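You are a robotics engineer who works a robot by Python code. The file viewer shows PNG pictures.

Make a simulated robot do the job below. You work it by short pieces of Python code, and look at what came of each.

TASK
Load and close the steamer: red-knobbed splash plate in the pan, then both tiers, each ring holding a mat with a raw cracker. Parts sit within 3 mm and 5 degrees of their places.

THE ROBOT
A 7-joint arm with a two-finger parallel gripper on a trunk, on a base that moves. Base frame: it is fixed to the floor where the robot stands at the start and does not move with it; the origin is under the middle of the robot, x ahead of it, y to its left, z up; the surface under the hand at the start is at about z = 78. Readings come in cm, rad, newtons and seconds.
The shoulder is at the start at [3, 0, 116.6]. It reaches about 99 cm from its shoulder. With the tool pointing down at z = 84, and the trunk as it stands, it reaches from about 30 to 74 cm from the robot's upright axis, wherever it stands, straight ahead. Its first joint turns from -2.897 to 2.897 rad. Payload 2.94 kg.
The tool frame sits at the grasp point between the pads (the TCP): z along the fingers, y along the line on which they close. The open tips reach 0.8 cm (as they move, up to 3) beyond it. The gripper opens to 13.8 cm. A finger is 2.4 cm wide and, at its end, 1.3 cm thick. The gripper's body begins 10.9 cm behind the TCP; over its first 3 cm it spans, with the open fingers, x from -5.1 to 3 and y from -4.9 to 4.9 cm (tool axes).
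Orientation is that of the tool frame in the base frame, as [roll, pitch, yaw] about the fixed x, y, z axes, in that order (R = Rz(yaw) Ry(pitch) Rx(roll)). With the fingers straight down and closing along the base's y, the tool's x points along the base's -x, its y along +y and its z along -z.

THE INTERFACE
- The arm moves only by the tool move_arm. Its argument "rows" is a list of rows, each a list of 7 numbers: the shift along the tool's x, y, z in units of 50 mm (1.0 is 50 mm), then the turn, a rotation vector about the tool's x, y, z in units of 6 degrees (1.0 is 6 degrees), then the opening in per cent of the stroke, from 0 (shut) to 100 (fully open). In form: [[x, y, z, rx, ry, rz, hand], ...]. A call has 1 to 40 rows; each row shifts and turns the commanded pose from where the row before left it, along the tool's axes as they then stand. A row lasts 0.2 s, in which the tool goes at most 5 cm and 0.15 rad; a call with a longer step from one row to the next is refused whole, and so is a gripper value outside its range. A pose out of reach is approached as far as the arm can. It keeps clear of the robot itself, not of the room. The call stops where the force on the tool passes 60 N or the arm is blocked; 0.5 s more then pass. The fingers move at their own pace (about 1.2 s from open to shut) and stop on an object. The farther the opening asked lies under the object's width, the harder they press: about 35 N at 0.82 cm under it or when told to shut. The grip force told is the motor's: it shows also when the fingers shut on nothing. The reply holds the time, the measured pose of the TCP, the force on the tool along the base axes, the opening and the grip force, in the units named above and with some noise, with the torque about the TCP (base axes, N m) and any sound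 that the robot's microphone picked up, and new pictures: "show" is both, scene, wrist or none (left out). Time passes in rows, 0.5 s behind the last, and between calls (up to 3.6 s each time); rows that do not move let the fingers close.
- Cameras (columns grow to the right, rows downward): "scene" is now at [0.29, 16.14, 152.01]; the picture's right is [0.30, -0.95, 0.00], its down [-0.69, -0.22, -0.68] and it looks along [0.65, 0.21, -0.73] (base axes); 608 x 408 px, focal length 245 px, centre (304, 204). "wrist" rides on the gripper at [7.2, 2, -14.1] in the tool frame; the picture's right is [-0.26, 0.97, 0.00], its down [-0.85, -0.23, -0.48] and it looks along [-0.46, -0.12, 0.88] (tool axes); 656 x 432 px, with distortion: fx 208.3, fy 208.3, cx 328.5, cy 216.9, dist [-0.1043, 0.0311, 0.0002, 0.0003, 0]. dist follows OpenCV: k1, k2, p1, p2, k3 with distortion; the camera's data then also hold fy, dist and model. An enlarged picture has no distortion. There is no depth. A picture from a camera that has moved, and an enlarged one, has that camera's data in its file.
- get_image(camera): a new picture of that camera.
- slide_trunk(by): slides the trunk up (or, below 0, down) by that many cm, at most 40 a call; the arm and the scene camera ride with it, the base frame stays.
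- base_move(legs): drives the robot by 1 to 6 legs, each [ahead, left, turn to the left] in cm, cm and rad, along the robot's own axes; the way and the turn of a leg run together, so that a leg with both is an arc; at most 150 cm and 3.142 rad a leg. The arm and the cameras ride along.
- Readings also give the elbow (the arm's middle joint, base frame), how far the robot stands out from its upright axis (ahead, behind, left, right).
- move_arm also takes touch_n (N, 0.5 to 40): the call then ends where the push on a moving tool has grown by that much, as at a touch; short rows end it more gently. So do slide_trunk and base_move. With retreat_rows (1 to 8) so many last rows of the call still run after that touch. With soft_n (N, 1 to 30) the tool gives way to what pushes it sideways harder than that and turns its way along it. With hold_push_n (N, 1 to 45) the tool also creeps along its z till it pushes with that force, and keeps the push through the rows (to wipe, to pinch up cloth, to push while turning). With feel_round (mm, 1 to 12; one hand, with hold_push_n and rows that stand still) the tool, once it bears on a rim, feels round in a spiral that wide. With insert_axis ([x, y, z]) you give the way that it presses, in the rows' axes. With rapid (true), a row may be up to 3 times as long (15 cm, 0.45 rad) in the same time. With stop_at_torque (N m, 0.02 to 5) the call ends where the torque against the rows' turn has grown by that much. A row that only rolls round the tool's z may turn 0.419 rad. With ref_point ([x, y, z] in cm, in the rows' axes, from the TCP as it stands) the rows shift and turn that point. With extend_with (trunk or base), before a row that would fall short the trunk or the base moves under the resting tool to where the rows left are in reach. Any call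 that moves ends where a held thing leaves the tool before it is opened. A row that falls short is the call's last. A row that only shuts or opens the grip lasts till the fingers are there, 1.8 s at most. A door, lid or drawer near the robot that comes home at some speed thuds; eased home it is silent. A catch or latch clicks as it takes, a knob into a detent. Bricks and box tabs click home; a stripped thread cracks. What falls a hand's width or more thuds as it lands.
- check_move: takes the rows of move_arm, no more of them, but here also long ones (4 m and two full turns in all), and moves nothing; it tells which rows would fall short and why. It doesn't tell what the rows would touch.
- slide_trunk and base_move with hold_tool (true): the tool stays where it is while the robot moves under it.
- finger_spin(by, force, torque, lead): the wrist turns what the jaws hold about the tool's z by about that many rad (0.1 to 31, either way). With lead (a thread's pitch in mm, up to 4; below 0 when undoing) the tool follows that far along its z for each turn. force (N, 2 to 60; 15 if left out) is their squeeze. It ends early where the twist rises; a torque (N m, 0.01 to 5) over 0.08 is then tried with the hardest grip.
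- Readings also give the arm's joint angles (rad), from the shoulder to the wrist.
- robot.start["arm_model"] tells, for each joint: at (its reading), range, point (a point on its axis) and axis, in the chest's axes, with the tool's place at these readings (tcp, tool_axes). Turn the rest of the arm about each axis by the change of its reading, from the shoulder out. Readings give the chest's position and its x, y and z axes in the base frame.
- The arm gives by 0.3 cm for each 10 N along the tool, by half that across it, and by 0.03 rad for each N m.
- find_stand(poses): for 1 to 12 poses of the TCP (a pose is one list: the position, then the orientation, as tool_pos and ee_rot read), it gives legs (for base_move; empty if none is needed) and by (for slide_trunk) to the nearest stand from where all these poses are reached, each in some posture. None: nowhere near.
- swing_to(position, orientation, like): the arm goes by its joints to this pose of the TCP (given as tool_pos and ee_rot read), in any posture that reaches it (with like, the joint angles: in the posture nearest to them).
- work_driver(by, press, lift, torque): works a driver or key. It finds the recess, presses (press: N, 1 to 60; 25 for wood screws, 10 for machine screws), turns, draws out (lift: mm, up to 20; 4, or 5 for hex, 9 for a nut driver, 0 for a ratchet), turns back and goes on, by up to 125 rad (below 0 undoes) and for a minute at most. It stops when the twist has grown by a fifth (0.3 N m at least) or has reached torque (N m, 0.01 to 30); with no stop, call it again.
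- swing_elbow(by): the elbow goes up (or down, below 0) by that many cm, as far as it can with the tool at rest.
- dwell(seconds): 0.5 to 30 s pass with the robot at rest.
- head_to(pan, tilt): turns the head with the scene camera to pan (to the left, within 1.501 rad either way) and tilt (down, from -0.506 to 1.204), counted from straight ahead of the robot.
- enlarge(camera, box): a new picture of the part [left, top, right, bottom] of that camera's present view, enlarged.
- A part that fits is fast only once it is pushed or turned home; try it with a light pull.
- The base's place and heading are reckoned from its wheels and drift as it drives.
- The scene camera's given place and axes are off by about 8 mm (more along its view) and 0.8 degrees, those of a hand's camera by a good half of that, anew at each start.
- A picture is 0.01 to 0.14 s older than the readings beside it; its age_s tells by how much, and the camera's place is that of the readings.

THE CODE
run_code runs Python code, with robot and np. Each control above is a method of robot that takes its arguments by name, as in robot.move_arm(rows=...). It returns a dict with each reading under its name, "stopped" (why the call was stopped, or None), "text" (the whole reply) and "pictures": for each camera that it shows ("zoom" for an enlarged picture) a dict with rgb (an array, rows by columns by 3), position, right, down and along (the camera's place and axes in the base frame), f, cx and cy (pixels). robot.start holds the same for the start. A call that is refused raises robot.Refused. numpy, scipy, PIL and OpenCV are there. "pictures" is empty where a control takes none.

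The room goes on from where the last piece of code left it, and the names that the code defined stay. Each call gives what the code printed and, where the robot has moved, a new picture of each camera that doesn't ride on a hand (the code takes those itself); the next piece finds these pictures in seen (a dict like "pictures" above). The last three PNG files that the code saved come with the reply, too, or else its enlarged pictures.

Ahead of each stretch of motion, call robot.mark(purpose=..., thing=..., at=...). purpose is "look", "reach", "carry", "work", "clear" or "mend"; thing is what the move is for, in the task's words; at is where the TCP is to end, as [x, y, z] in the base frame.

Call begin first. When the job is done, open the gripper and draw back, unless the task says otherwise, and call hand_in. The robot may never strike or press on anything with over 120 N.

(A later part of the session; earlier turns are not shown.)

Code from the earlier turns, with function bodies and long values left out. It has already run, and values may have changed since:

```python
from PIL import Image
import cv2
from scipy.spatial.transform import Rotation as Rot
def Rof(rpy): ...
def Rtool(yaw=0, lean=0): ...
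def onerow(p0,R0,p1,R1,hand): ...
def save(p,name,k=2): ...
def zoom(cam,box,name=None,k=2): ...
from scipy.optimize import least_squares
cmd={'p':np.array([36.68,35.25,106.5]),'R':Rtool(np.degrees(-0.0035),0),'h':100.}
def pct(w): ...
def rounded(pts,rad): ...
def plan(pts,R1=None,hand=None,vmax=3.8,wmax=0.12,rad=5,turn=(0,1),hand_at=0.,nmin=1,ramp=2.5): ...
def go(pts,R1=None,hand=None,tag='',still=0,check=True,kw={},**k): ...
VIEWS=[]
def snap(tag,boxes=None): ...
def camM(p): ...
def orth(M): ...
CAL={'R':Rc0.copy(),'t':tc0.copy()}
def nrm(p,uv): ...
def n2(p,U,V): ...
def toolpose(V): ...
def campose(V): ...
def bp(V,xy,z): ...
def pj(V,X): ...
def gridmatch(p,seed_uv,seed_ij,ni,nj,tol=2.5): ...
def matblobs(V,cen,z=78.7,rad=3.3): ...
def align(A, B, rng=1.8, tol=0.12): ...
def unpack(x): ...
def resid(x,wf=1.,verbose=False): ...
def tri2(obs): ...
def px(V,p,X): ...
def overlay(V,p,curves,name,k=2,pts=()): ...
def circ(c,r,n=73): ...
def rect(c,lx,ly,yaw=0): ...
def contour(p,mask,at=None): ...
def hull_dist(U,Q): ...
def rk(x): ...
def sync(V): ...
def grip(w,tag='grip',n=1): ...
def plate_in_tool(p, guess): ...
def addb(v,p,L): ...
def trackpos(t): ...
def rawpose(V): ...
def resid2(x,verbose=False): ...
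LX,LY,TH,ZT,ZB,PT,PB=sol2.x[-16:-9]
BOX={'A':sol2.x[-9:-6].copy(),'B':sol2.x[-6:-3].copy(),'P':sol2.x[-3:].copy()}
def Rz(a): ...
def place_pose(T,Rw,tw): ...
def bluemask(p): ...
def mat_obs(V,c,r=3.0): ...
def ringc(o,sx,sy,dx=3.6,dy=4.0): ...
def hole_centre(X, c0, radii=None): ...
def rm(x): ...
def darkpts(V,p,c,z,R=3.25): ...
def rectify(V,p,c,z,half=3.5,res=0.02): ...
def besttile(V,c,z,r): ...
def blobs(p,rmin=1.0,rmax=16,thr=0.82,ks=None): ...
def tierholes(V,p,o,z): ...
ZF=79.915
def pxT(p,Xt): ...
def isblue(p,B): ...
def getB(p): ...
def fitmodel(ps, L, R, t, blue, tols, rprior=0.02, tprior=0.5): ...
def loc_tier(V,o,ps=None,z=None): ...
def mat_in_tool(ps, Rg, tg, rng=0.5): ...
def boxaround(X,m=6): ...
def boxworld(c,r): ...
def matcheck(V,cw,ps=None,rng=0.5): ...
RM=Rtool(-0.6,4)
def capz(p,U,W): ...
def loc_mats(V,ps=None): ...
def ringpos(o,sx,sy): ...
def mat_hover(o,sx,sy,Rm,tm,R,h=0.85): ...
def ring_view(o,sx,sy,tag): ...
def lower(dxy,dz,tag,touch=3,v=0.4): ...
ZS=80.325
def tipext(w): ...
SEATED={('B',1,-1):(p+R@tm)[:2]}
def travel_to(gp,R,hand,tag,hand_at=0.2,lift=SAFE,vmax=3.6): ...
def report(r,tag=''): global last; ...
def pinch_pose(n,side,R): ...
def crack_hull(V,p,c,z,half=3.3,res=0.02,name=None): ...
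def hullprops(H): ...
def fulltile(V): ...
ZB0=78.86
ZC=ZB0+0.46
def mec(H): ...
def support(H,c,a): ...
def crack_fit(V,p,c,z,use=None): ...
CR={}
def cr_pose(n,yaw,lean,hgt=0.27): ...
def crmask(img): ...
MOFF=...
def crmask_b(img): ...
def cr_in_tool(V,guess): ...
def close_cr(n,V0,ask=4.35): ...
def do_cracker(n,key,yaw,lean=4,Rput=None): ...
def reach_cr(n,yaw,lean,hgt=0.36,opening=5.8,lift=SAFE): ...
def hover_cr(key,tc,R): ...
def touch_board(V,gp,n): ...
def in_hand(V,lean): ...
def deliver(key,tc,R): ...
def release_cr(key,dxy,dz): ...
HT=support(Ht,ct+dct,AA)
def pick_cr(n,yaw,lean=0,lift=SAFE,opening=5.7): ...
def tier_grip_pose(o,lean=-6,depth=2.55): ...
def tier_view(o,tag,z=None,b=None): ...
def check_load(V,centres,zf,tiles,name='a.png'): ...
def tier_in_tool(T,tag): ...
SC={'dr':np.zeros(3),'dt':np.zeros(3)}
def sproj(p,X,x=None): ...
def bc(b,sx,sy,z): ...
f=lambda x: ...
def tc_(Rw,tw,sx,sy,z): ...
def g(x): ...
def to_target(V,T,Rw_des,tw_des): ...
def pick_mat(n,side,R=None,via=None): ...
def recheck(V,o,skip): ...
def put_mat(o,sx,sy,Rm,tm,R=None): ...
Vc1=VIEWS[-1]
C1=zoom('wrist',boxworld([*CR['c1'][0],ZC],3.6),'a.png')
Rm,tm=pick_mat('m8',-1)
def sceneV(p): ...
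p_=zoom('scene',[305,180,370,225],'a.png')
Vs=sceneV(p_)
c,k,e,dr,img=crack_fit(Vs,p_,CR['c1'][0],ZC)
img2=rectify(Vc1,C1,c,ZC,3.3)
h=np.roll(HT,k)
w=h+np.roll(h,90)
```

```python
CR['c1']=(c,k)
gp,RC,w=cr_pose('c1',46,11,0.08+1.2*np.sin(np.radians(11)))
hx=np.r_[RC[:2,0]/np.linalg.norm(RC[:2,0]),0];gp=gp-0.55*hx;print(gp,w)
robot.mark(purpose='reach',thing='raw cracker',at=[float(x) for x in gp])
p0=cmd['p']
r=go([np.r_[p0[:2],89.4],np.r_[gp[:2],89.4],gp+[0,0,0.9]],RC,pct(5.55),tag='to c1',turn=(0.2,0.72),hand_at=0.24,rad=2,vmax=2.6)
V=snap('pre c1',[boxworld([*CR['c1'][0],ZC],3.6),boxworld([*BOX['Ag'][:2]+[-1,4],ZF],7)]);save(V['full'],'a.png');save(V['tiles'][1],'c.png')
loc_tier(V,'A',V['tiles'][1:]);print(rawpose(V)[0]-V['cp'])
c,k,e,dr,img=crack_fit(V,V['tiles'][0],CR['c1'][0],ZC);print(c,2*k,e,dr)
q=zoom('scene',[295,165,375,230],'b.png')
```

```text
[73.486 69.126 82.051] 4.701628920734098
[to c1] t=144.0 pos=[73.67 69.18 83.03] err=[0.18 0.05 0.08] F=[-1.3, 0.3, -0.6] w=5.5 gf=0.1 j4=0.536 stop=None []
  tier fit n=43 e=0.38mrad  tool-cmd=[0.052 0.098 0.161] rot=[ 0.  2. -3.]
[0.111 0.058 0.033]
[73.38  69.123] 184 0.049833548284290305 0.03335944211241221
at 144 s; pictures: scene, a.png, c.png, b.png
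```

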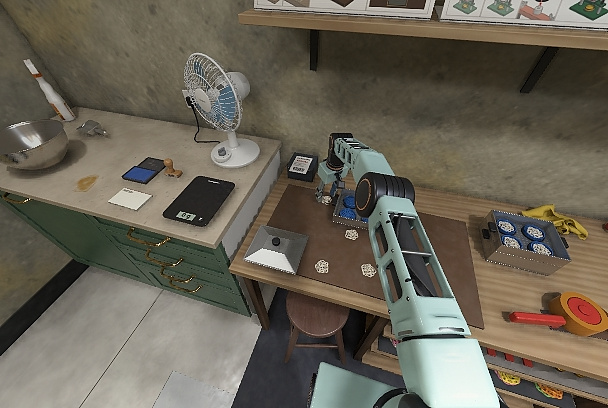

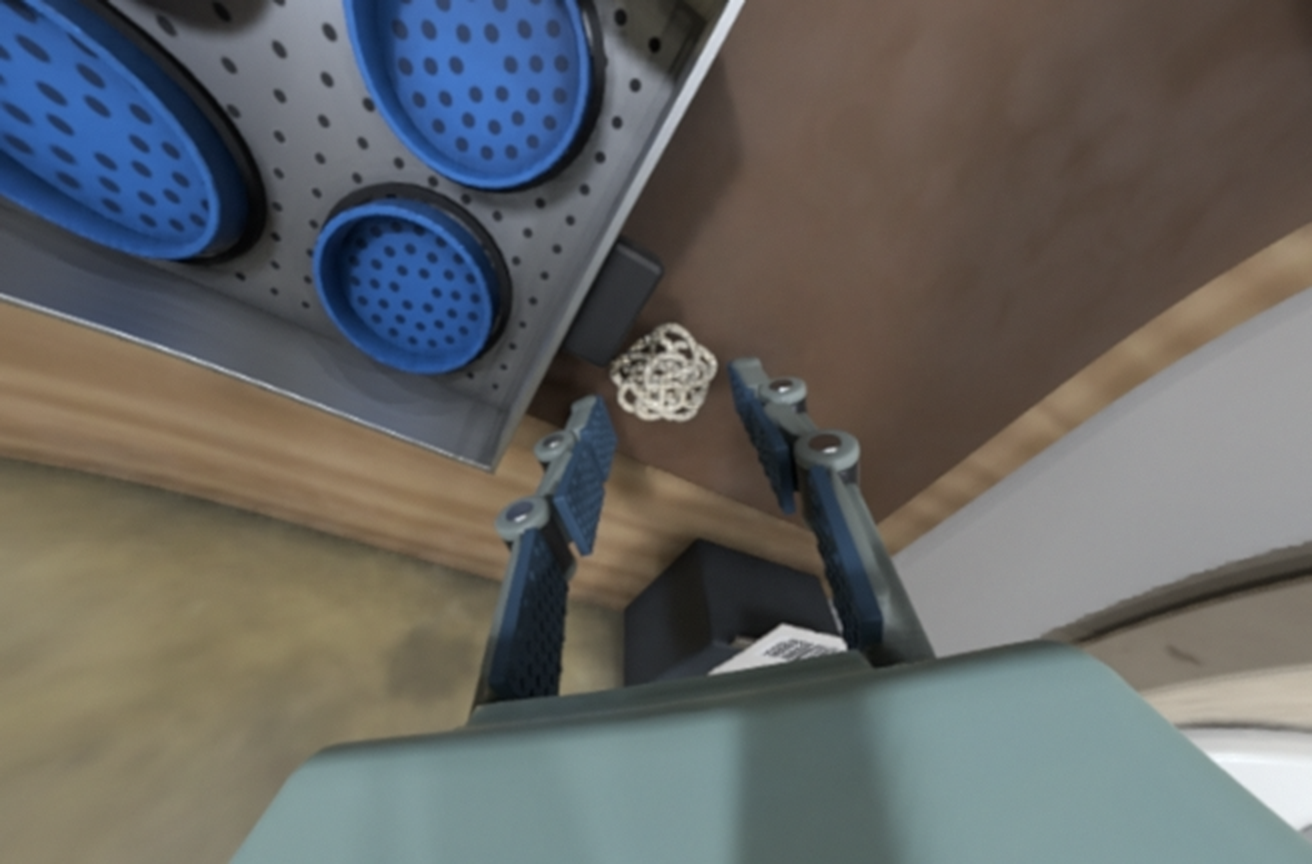

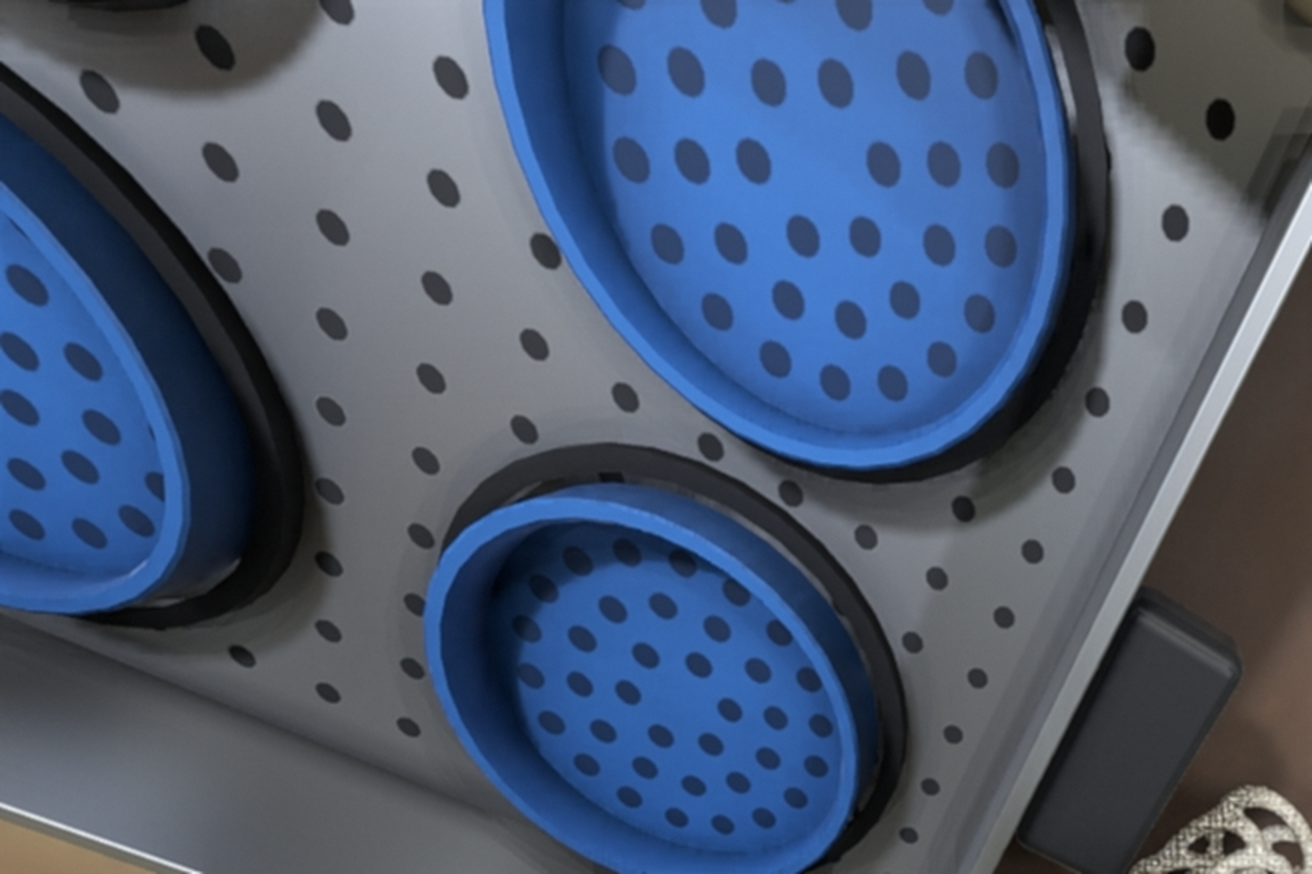

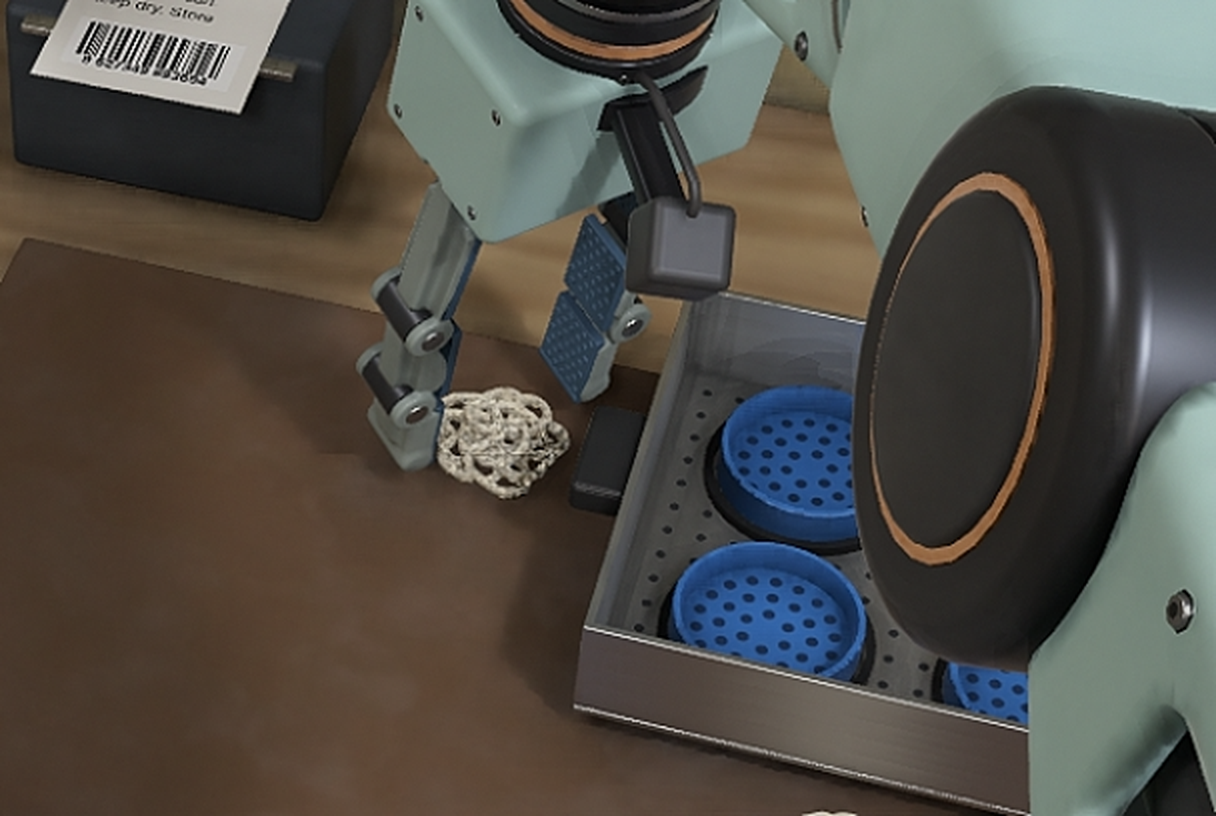

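```python
for key in(('A',-1,1),('A',1,1)): matcheck(V,np.r_[ringpos(*key),ZS],[V['tiles'][1]],0.25);print(ringpos(*key))
r=touch_board(V,gp,'c1');z0=r['tool_pos'][2];print('tip centre over board %.2f'%(z0+RC[2,2]*tipext(5.5)-ZB0))
r=grip(w-0.36,'close')
V=snap('close c1',[boxworld([*CR['c1'][0],ZC],3.6),boxworld([*BOX['Ag'][:2]+[-1,4],ZF],7)]);save(V['tiles'][0],'a.png');loc_tier(V,'A',V['tiles'][1:])
p,Rt=toolpose(V);c,k,e,dr,img=crack_fit(V,V['tiles'][0],c,ZC);tc=Rt.T@(np.r_[c,ZC]-p);print(c,2*k,e,dr,'in tool',tc,'tip centre',p[2]+Rt[2,2]*tipext(4.6)-ZB0)
```

```text
mat n=15/15 e=0.34 in tool=[12.522 -2.214  0.402] world=[66.611 58.92  80.336] tilt deg=[-0.131  0.065]
[66.547 58.88 ]
  mat n=32/34 e=0.51 in tool=[ 7.561 -7.66   1.358] world=[74.037 58.751 80.331] tilt deg=[0.201 0.265]
[73.947 58.799]
  cracker moved [-0.099  0.017] e 0.050 move [-0.151 -0.082 -1.061]
[touch] t=145.5 pos=[73.41 69.13 82.04] err=[0.08 0.09 0.35] F=[-1.1, 0.2, -0.3] w=5.5 gf=0.1 j4=0.555 stop=stopped in row 5: the force on the tool changed by as much a []
tip centre over board 0.34
[close] t=146.3 pos=[73.4  69.13 82.09] err=[0.07 0.09 0.05] F=[0.4, 0.0, 1.6] w=4.67 gf=8.6 j4=0.557 stop=None ['mean force: [-0.32, -0.41, 0.78]']
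  tier fit n=42 e=0.41mrad  tool-cmd=[-0.006  0.054  0.067] rot=[ 1.  2. -3.]
[73.338 69.146] 184 0.04939332211022976 0.0374967404751586 in tool [0.488 0.021 2.744] tip centre 0.3617821312587779
at 146 s; pictures: scene, a.png
```

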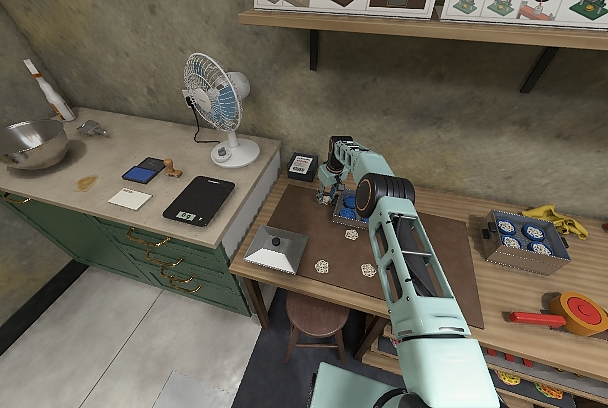

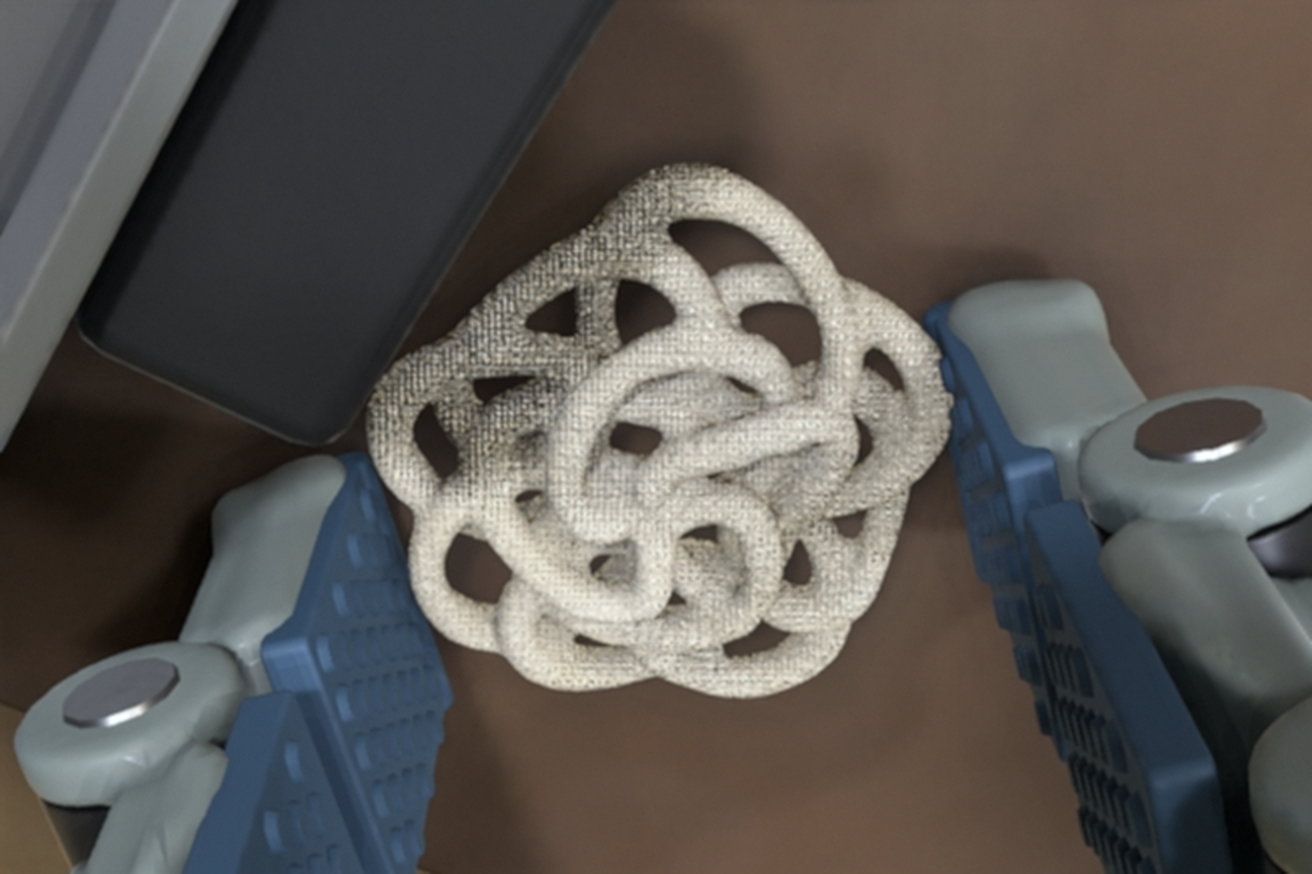

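```python
MOFF[('A',1,1)]=np.array([0.10,-0.047]);MOFF[('A',-1,1)]=np.array([0.065,0.04])
deliver(('A',1,1),tc,Rtool(14,11))
```

```text
[to mat] t=148.8 pos=[73.85 58.9  85.45] err=[-0.11  0.16  0.16] F=[-0.4, -0.2, -0.2] w=4.67 gf=8.4 j4=0.929 stop=None []
  tier fit n=166 e=0.33mrad  tool-cmd=[-0.06   0.174  0.245] rot=[-3. -5.  0.]
  cracker in tool [0.456 0.013 2.751] world [73.985 58.941] z 82.74 k 154 e 0.046 dr 0.03
  offset [-0.011  0.166] height over release 0.89
[lower cr] t=149.8 pos=[74.   58.73 84.48] err=[0.03 0.15 0.09] F=[-0.6, -0.5, 1.3] w=4.67 gf=9.1 j4=0.923 stop=None []
[open] t=150.4 pos=[74.02 58.7  84.47] err=[0.05 0.12 0.08] F=[0.3, -0.9, 1.2] w=5.37 gf=0.0 j4=0.923 stop=None ['mean force: [0.1, -0.54, 0.72]']
  tier fit n=160 e=0.35mrad  tool-cmd=[-0.01   0.139  0.146] rot=[-2. -5.  0.]
  cracker from mat centre [-0.026 -0.008] from ring [ 0.074 -0.055] k 152 e 0.046 dr -0.01
at 151 s; pictures: scene, a.png, c.png, b.png
```

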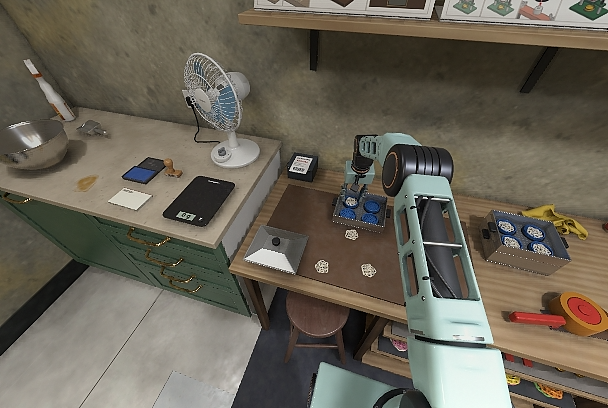

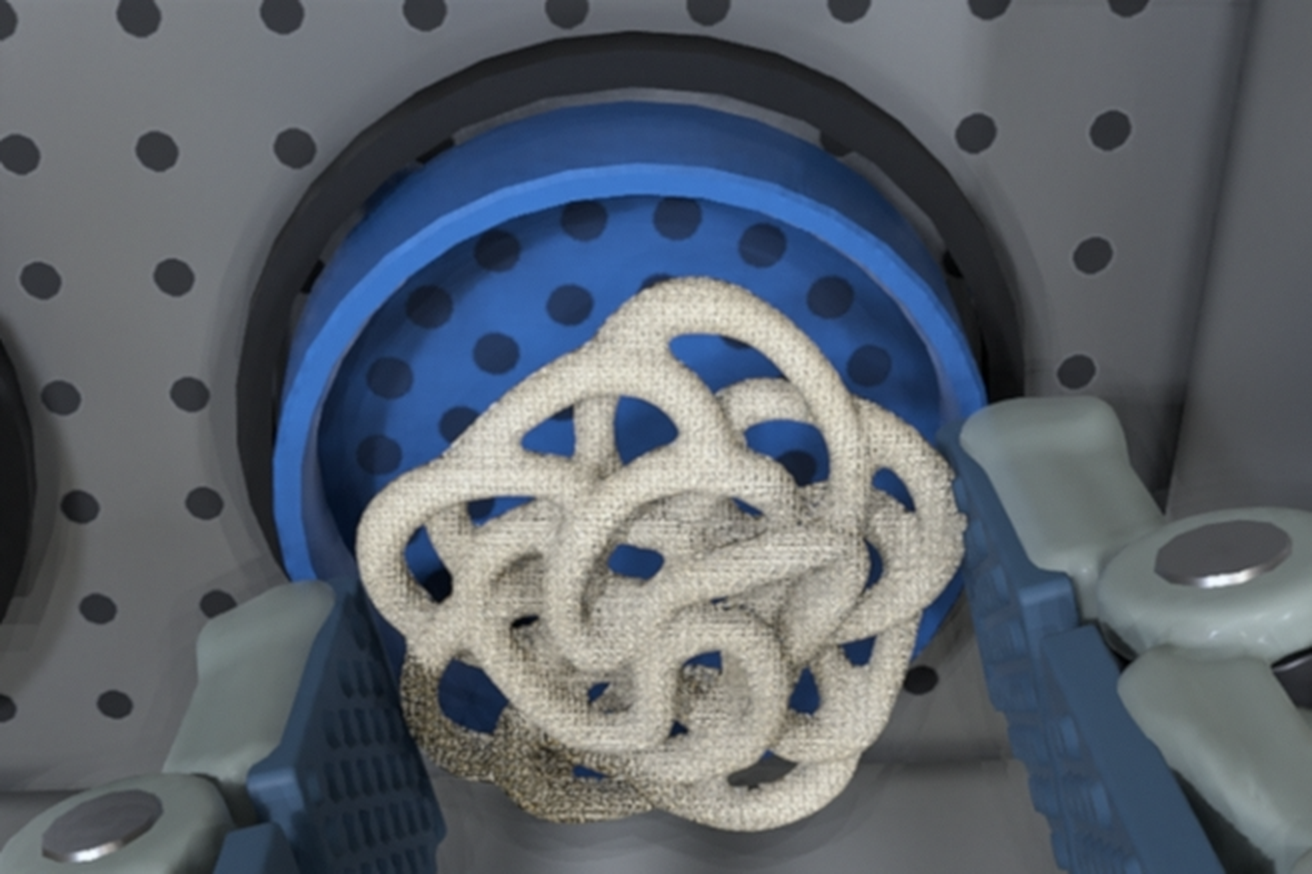

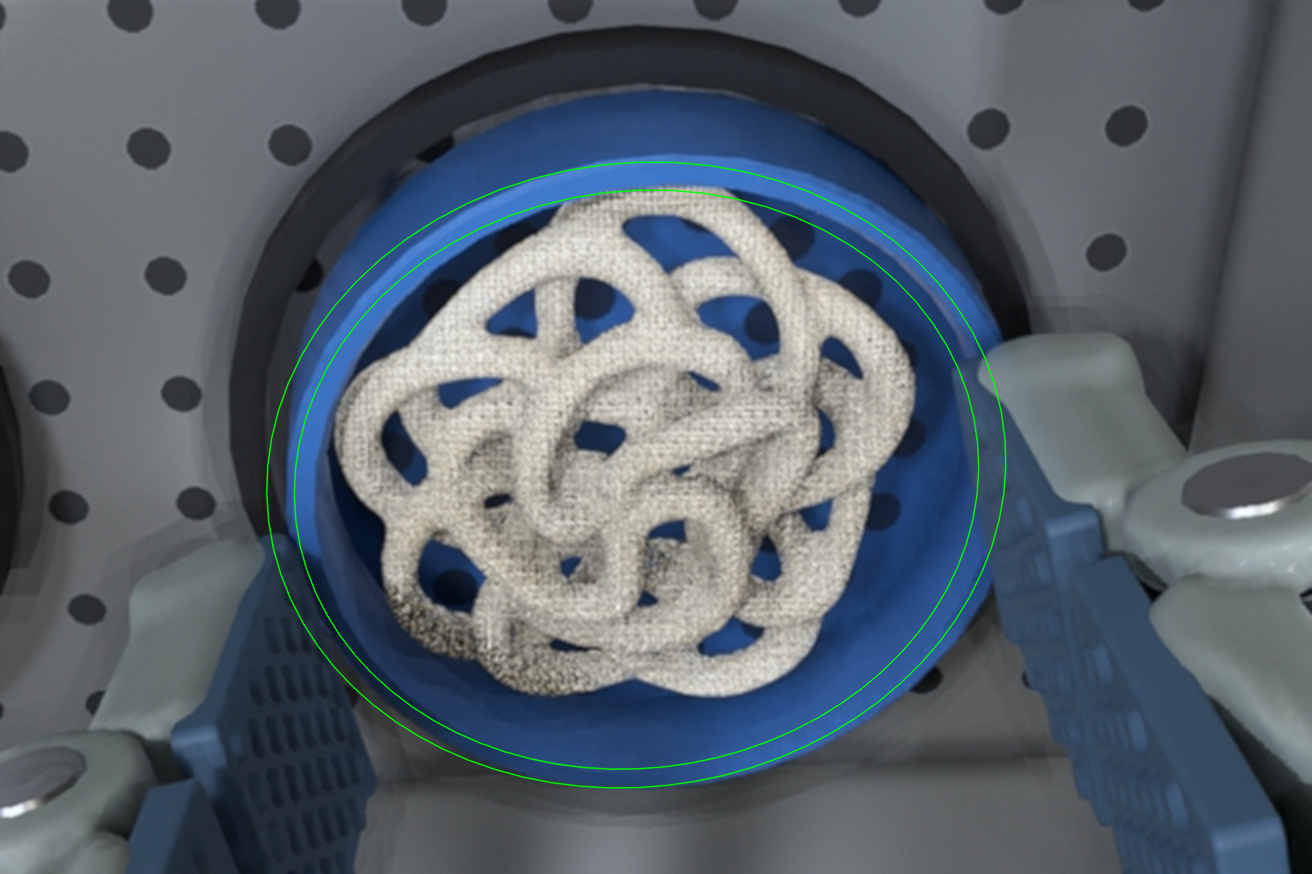

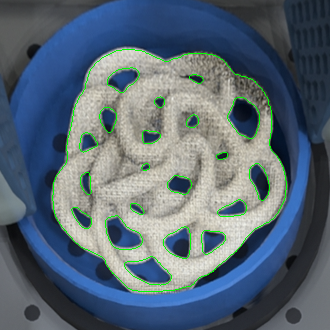

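```python
ZRIM_REL=0.26
tc,RC=pick_cr('c2',3,3)
deliver(('A',1,-1),tc,RC)
```

```text
[to c2] t=153.0 pos=[58.56 55.99 82.94] err=[0.03 0.16 0.26] F=[-0.4, 0.4, -0.1] w=5.69 gf=0.0 j4=1.569 stop=None []
  cracker moved [-0.082 -0.026] e 0.047 move [-0.133 -0.149 -0.878]
[touch] t=154.6 pos=[58.42 55.7  81.86] err=[0.03 0.02 0.25] F=[0.6, -0.2, 0.5] w=5.69 gf=0.1 j4=1.573 stop=stopped in row 5: the force on the tool changed by as much a []
  tip over board 0.12
[close] t=155.1 pos=[58.41 55.73 81.9 ] err=[0.02 0.05 0.04] F=[0.7, 0.3, 0.4] w=4.6 gf=5.5 j4=1.573 stop=None ['mean force: [-0.1, 0.29, 0.87]']
  in tool [-0.108 -0.007  2.624] e 0.050 dr 0.01
[to mat] t=157.9 pos=[73.88 50.29 85.31] err=[0.3  0.1  0.05] F=[0.2, 0.6, -0.8] w=4.6 gf=5.8 j4=0.756 stop=None []
  tier fit n=154 e=0.34mrad  tool-cmd=[0.201 0.147 0.155] rot=[-3. -0. -3.]
  cracker in tool [-0.136 -0.013  2.625] world [74.054 50.328] z 82.80 k 106 e 0.057 dr -0.00
  offset [0.229 0.133] height over release 0.81
[lower cr] t=159.1 pos=[73.33 50.03 84.62] err=[-0.02 -0.03  0.17] F=[-0.3, 0.1, -1.2] w=4.6 gf=5.7 j4=0.798 stop=None []
[open] t=159.7 pos=[73.34 50.02 84.61] err=[-0.01 -0.04  0.16] F=[-0.3, 0.7, -0.7] w=5.44 gf=0.1 j4=0.798 stop=None ['mean force: [0.17, -0.11, -0.04]']
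  tier fit n=149 e=0.39mrad  tool-cmd=[-0.013  0.027  0.165] rot=[-3. -1. -3.]
  cracker from mat centre [-0.128 -0.118] from ring [-0.184 -0.127] k 110 e 0.048 dr -0.03
at 160 s; pictures: scene, a.png, c.png, b.png
```

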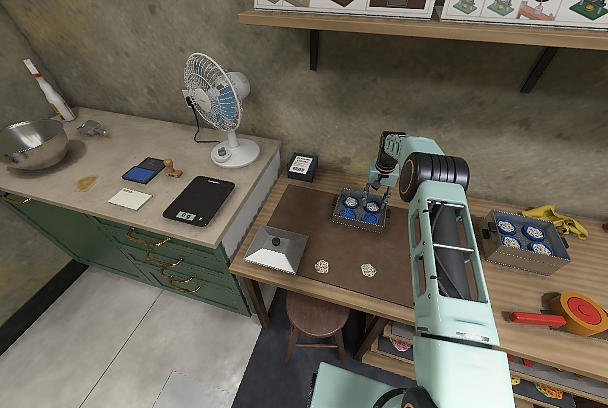

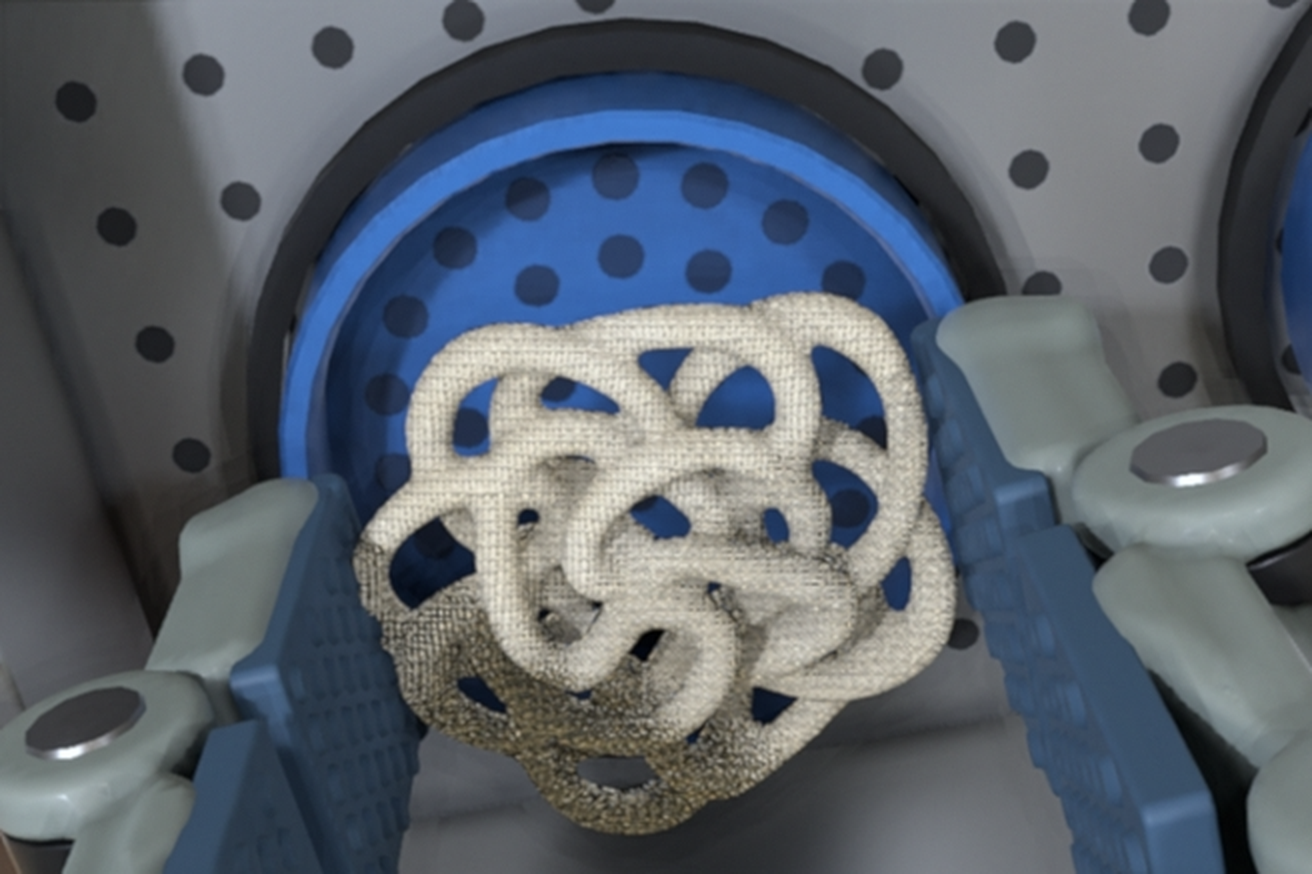

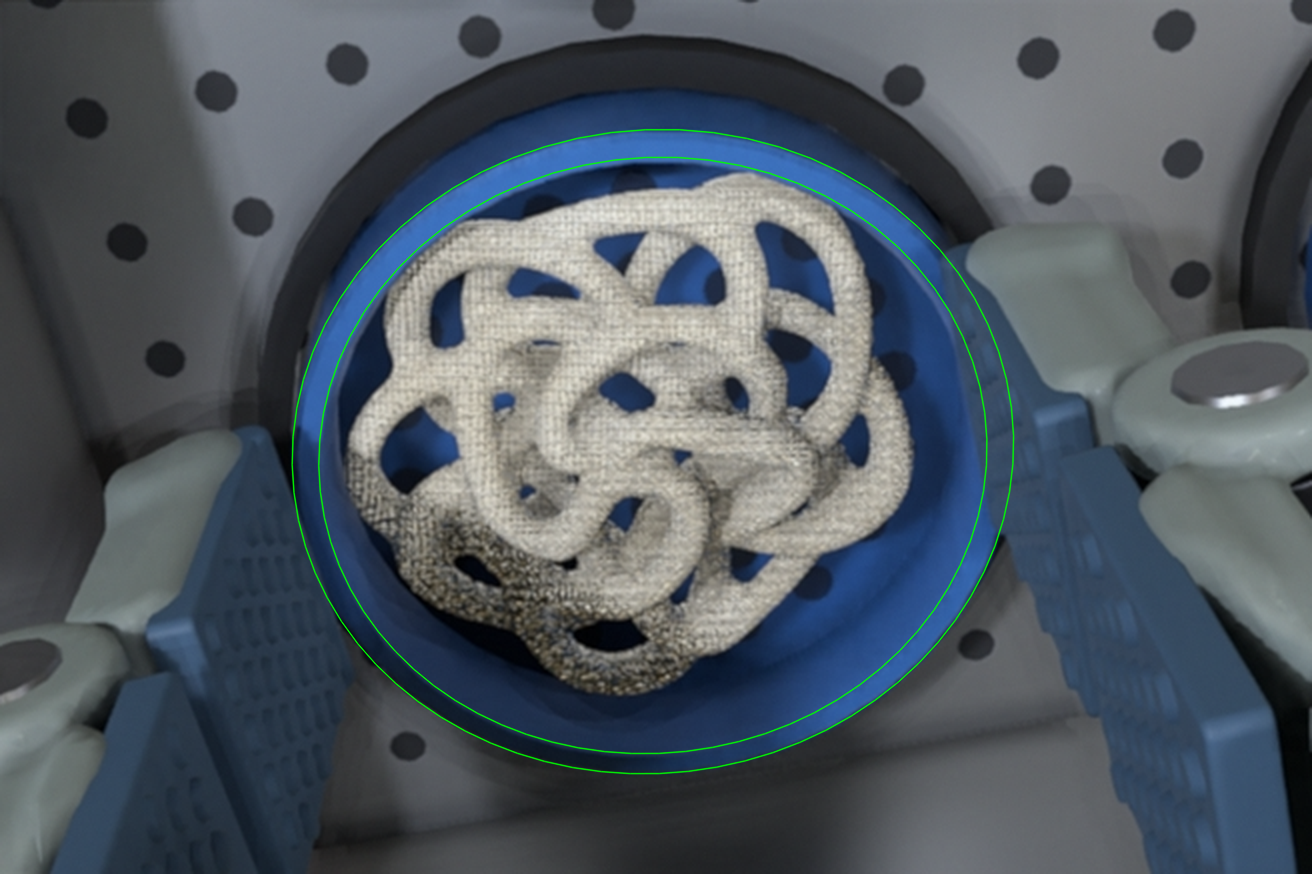

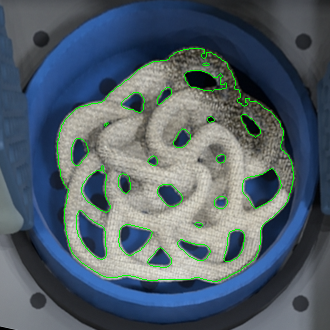

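```python
def match_cr(Vref,cref,Vnow,cnow,znow):
    c0,k0,e,dr,_=crack_fit(Vref,Vref['tiles'][0],cref,ZC)
    A=rectify(Vref,Vref['tiles'][0],c0,ZC);B=rectify(Vnow,Vnow['tiles'][0],cnow,znow)
    ma=cv2.GaussianBlur(crmask(A).astype(np.float32),(0,0),2);mb=cv2.GaussianBlur(crmask(B).astype(np.float32),(0,0),2)
    yy,xx=np.mgrid[:330,:330];valid=((yy<255)&(np.hypot(yy-165,xx-165)<150)).astype(np.float32)
    def f(x):
        M=cv2.getRotationMatrix2D((165,165),x[2],1);M[:,2]+=[-x[1]/0.02,-x[0]/0.02]
        return ((cv2.warpAffine(ma,M,(330,330),flags=cv2.INTER_CUBIC)-mb)*valid)[::2,::2].ravel()
    best=min((least_squares(f,[0,0,a],diff_step=None,x_scale=[.05,.05,2],jac=lambda x:np.stack([(f(x+d_)-f(x-d_))/(2*d_.sum()) for d_ in np.diag([.02,.02,.7])],1)) for a in(-8,0,8)),key=lambda s:s.cost)
    return np.array(cnow)+best.x[:2],best.x[2],best.cost
def matrim(V,p,c0):
    # mat centre from the visible arc of its rim/outline
    Q=contour(p,bluemask(p),px(V,p,[*c0,ZS+0.6])[0])[::2];X=bp(V,nrm(p,Q),ZS+0.95)[:,:2]-c0;an=np.degrees(np.arctan2(X[:,1],X[:,0]));r_=np.linalg.norm(X,axis=1)
    ok=(np.abs(r_-3)<0.25)&(np.abs(an)<75)
    s=least_squares(lambda x:np.linalg.norm(X[ok]-x,axis=1)-2.98,[0,0],loss='cauchy',f_scale=0.02);return c0+s.x,ok.sum(),np.median(np.abs(s.fun))
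opens=[v for v in VIEWS if v['tag']=='open cr'];closes={v['tag']:v for v in VIEWS if v['tag'].startswith('close c')}
for n,key,Vn in zip(('c6','c7','c8','c5','c1','c2'),[('B',1,1),('B',1,-1),('B',-1,-1),('B',-1,1),('A',1,1),('A',1,-1)],opens):
    Vr=closes['close '+n];c0=ringpos(*key)
    if n=='c1': continue
    pr,Rr=toolpose(Vr);g=pr+Rr[:,2]*((pr[2]-ZC)/-Rr[2,2])
    c,a,cost=match_cr(Vr,g[:2],Vn,c0,ZS+0.44);m=matrim(Vn,Vn['tiles'][0],c0)
    print(n,key,'cracker-ring',c-c0,'turn %.0f cost %.0f'%(a,cost),'mat-ring',m[0]-c0,m[1:],'cracker-mat',c-m[0],'assumed',MOFF[key])
```

```text
Traceback (most recent call last):
  File "code72", line 22, in <module>
    c,a,cost=match_cr(Vr,g[:2],Vn,c0,ZS+0.44);m=matrim(Vn,Vn['tiles'][0],c0)
             ~~~~~~~~^^^^^^^^^^^^^^^^^^^^^^^^
  File "code72", line 10, in match_cr
    best=min((least_squares(f,[0,0,a],diff_step=None,x_scale=[.05,.05,2],jac=lambda x:np.stack([(f(x+d_)-f(x-d_))/(2*d_.sum()) for d_ in np.diag([.02,.02,.7])],1)) for a in(-8,0,8)),key=lambda s:s.cost)
  File "code72", line 10, in <genexpr>
    best=min((least_squares(f,[0,0,a],diff_step=None,x_scale=[.05,.05,2],jac=lambda x:np.stack([(f(x+d_)-f(x-d_))/(2*d_.sum()) for d_ in np.diag([.02,.02,.7])],1)) for a in(-8,0,8)),key=lambda s:s.cost)
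              ~~~~~~~~~~~~~^^^^^^^^^^^^^^^^^^^^^^^^^^^^^^^^^^^^^^^^^^^^^^^^^^^^^^^^^^^^^^^^^^^^^^^^^^^^^^^^^^^^^^^^^^^^^^^^^^^^^^^^^^^^^^^^^^^^^^^^^^^^^^^^^^^^^^^^
  File "code72", line 9, in f
    return ((cv2.warpAffine(ma,M,(330,330),flags=cv2.INTER_CUBIC)-mb)*valid)[::2,::2].ravel()
             ~~~~~~~~~~~~~~~~~~~~~~~~~~~~~~~~~~~~~~~~~~~~~~~~~~~~^~~
ValueError: operands could not be broadcast together with shapes (330,330) (350,350)
at 160 s; pictures: none, as the robot has not moved
```

```python
def match_cr(Vref,cref,Vnow,cnow,znow):
    c0,k0,e,dr,_=crack_fit(Vref,Vref['tiles'][0],cref,ZC)
    A=rectify(Vref,Vref['tiles'][0],c0,ZC,3.3);B=rectify(Vnow,Vnow['tiles'][0],cnow,znow,3.3);N=A.shape[0]
    ma=cv2.GaussianBlur(crmask(A).astype(np.float32),(0,0),2);mb=cv2.GaussianBlur(crmask(B).astype(np.float32),(0,0),2)
    yy,xx=np.mgrid[:N,:N];valid=((yy<255)&(np.hypot(yy-165,xx-165)<150)).astype(np.float32)
    def f(x):
        M=cv2.getRotationMatrix2D((165,165),float(x[2]),1);M[:,2]+=[-x[1]/0.02,-x[0]/0.02]
        return ((cv2.warpAffine(ma,M,(N,N),flags=cv2.INTER_CUBIC)-mb)*valid)[::2,::2].ravel().astype(float)
    best=min((least_squares(f,[0.,0.,a],x_scale=[.05,.05,2],jac=lambda x:np.stack([(f(x+d_)-f(x-d_))/(2*d_.sum()) for d_ in np.diag([.02,.02,.7])],1)) for a in(-8.,0.,8.)),key=lambda s:s.cost)
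    return np.array(cnow)+best.x[:2],best.x[2],best.cost
for n,key,Vn in zip(('c6','c7','c8','c5','c1','c2'),[('B',1,1),('B',1,-1),('B',-1,-1),('B',-1,1),('A',1,1),('A',1,-1)],opens):
    Vr=closes['close '+n];c0=ringpos(*key);m=matrim(Vn,Vn['tiles'][0],c0)
    if n=='c1': print(n,'mat-ring',m[0]-c0,m[1:]);continue
    pr,Rr=toolpose(Vr);g=pr+Rr[:,2]*((pr[2]-ZC)/-Rr[2,2])
    c,a,cost=match_cr(Vr,g[:2],Vn,c0,ZS+0.44)
    print(n,key,'cracker-ring',c-c0,'turn %.0f cost %.0f'%(a,cost),'mat-ring',m[0]-c0,m[1:],'cracker-mat',c-m[0],'assumed',MOFF[key])
```

```text
c6 ('B', 1, 1) cracker-ring [0.037 0.102] turn -0 cost 191 mat-ring [-0.059  0.258] (np.int64(167), np.float64(0.03808533041411133)) cracker-mat [ 0.096 -0.156] assumed [0.08 0.09]
c7 ('B', 1, -1) cracker-ring [-0.075 -0.006] turn 5 cost 233 mat-ring [0.048 0.095] (np.int64(201), np.float64(0.022408441703312576)) cracker-mat [-0.123 -0.101] assumed [0.058 0.062]
c8 ('B', -1, -1) cracker-ring [ 0.037 -0.059] turn 5 cost 290 mat-ring [0.041 0.047] (np.int64(164), np.float64(0.0076501319451736105)) cracker-mat [-0.004 -0.106] assumed [-0.02  0.07]
c5 ('B', -1, 1) cracker-ring [-0.046  0.044] turn 5 cost 268 mat-ring [0.051 0.032] (np.int64(180), np.float64(0.008094317234944581)) cracker-mat [-0.097  0.012] assumed [0.04 0.01]
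c1 mat-ring [0.114 0.098] (np.int64(194), np.float64(0.006566156189649508))
c2 ('A', 1, -1) cracker-ring [-0.222 -0.108] turn 5 cost 150 mat-ring [-0.061  0.031] (np.int64(195), np.float64(0.017420719951538377)) cracker-mat [-0.161 -0.139] assumed [-0.055 -0.009]
at 160 s; pictures: none, as the robot has not moved
```

```python
key=('A',1,-1);c0=ringpos(*key);cnow=c0+[-0.222,-0.108];Vn=opens[-1]
p,Rt=toolpose(Vn);tip=p+Rt[:,2]*tipext(0.8);print(tip,cnow)
robot.mark(purpose='mend',thing='raw cracker',at=[float(x) for x in p+[0.2,0.15,-0.6]])
grip(0.8,'narrow')
r=lower(cnow+[0.1,0.05]-tip[:2],1.15,'touch cracker',touch=1.8,v=0.25)
V=ring_view(*key,'on cr');p1,Rt=toolpose(V);print('tip z',(p1+Rt[:,2]*tipext(0.8)),r['wrist_force']);save(V['tiles'][0],'a.png');Von=V
```

```text
[73.485 50.082 81.836] [73.63  50.091]
[narrow] t=160.7 pos=[73.35 50.03 84.58] err=[ 0.   -0.03  0.13] F=[0.4, -0.9, 1.6] w=0.88 gf=0.0 j4=0.794 stop=None ['mean force: [-0.08, -0.2, 0.42]']
[touch cracker] t=161.8 pos=[73.49 50.28 84.54] err=[-0.1   0.16  1.24] F=[-0.8, -0.4, 0.8] w=0.88 gf=0.1 j4=0.782 stop=stopped in row 3: the force on the tool changed by as much a []
  tier fit n=161 e=0.43mrad  tool-cmd=[-0.151  0.132  0.049] rot=[-3.  0. -3.]
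tip z [73.589 50.247 81.805] [-0.8, -0.4, 0.8]
at 162 s; pictures: scene, a.png
```

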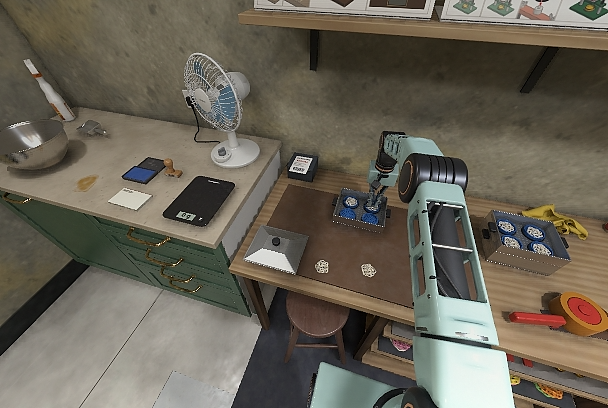

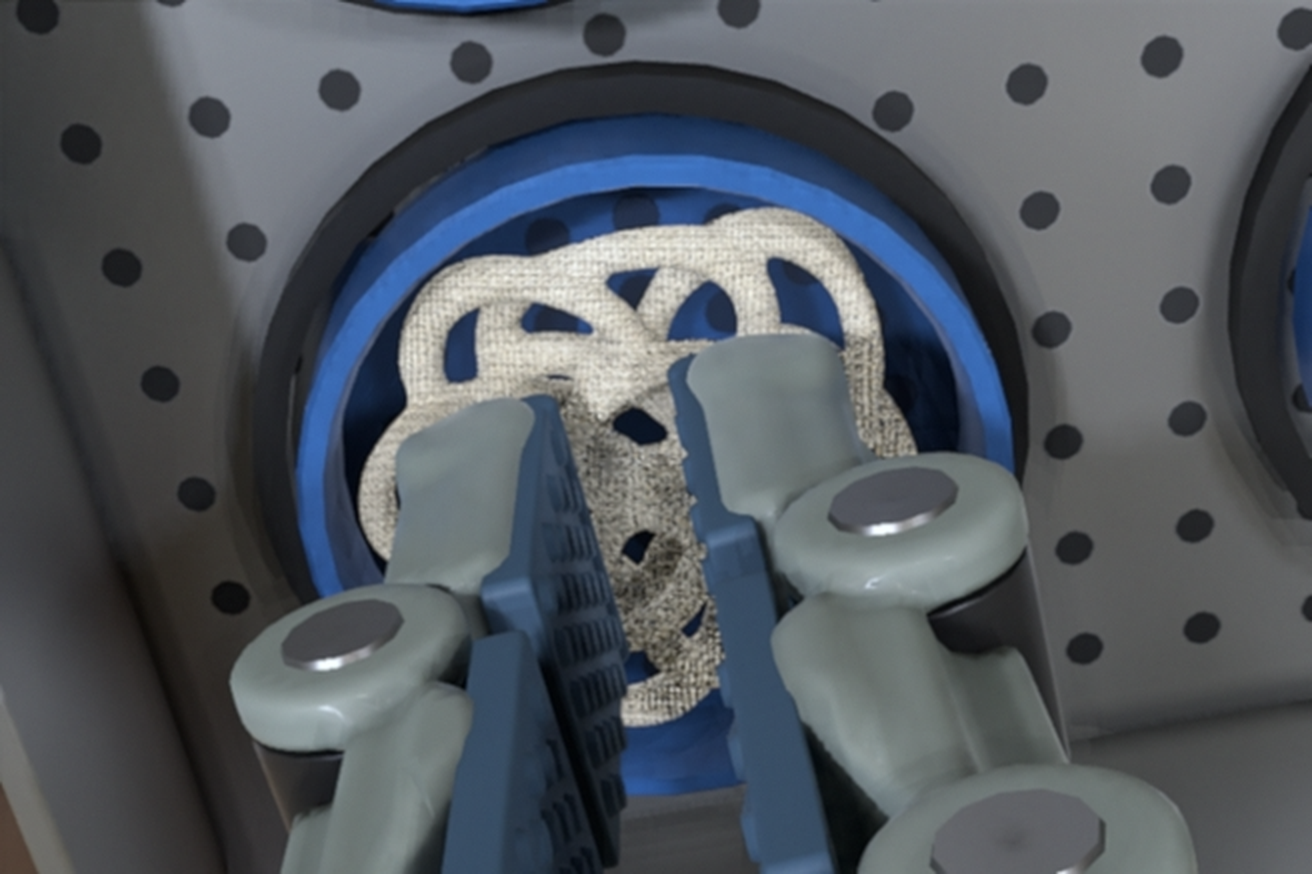

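```python
def shift_between(Va,Vb,c,z,rows=(205,265),cols=(70,260)):
    A=rectify(Va,Va['tiles'][0],c,z,3.3);B=rectify(Vb,Vb['tiles'][0],c,z,3.3);N=330
    ma=cv2.GaussianBlur(crmask(A).astype(np.float32),(0,0),2);mb=cv2.GaussianBlur(crmask(B).astype(np.float32),(0,0),2)
    valid=np.zeros((N,N),np.float32);valid[rows[0]:rows[1],cols[0]:cols[1]]=1
    def f(x):
        M=cv2.getRotationMatrix2D((165,165),float(x[2]),1);M[:,2]+=[-x[1]/0.02,-x[0]/0.02]
        return np.r_[((cv2.warpAffine(ma,M,(N,N),flags=cv2.INTER_CUBIC)-mb)*valid)[::2,::2].ravel().astype(float),x[2]*0.3]
    s=least_squares(f,[0.,0.,0.],x_scale=[.05,.05,2],jac=lambda x:np.stack([(f(x+d_)-f(x-d_))/(2*d_.sum()) for d_ in np.diag([.02,.02,.7])],1))
    Image.fromarray(np.hstack([A,B])).resize((1320,660)).save('b.png');return s.x,s.cost
print(shift_between(Vn,Von,c0,ZS+0.44,rows=(215,275)))
def matshift(V):
    p,Rt=toolpose(V);Q=contour(V['tiles'][0],bluemask(V['tiles'][0]),px(V,V['tiles'][0],[c0[0]-2.9,c0[1],ZS+0.9])[0])[::2]
    X=bp(V,nrm(V['tiles'][0],Q),ZS+0.95)[:,:2]-c0;an=np.degrees(np.arctan2(X[:,1],X[:,0]));r_=np.linalg.norm(X,axis=1)
    return [np.round(np.median(r_[(np.abs(r_-3)<0.25)&(np.abs(an-a)<12)]),2) for a in(-90,90)]
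print(matshift(Vn),matshift(Von))
```

```text
(array([ 0.125,  0.129, -0.782]), np.float64(53.60348643531053))
[np.float64(2.99), np.float64(3.21)] [np.float64(2.92), np.float64(3.08)]
at 162 s; pictures: b.png
```

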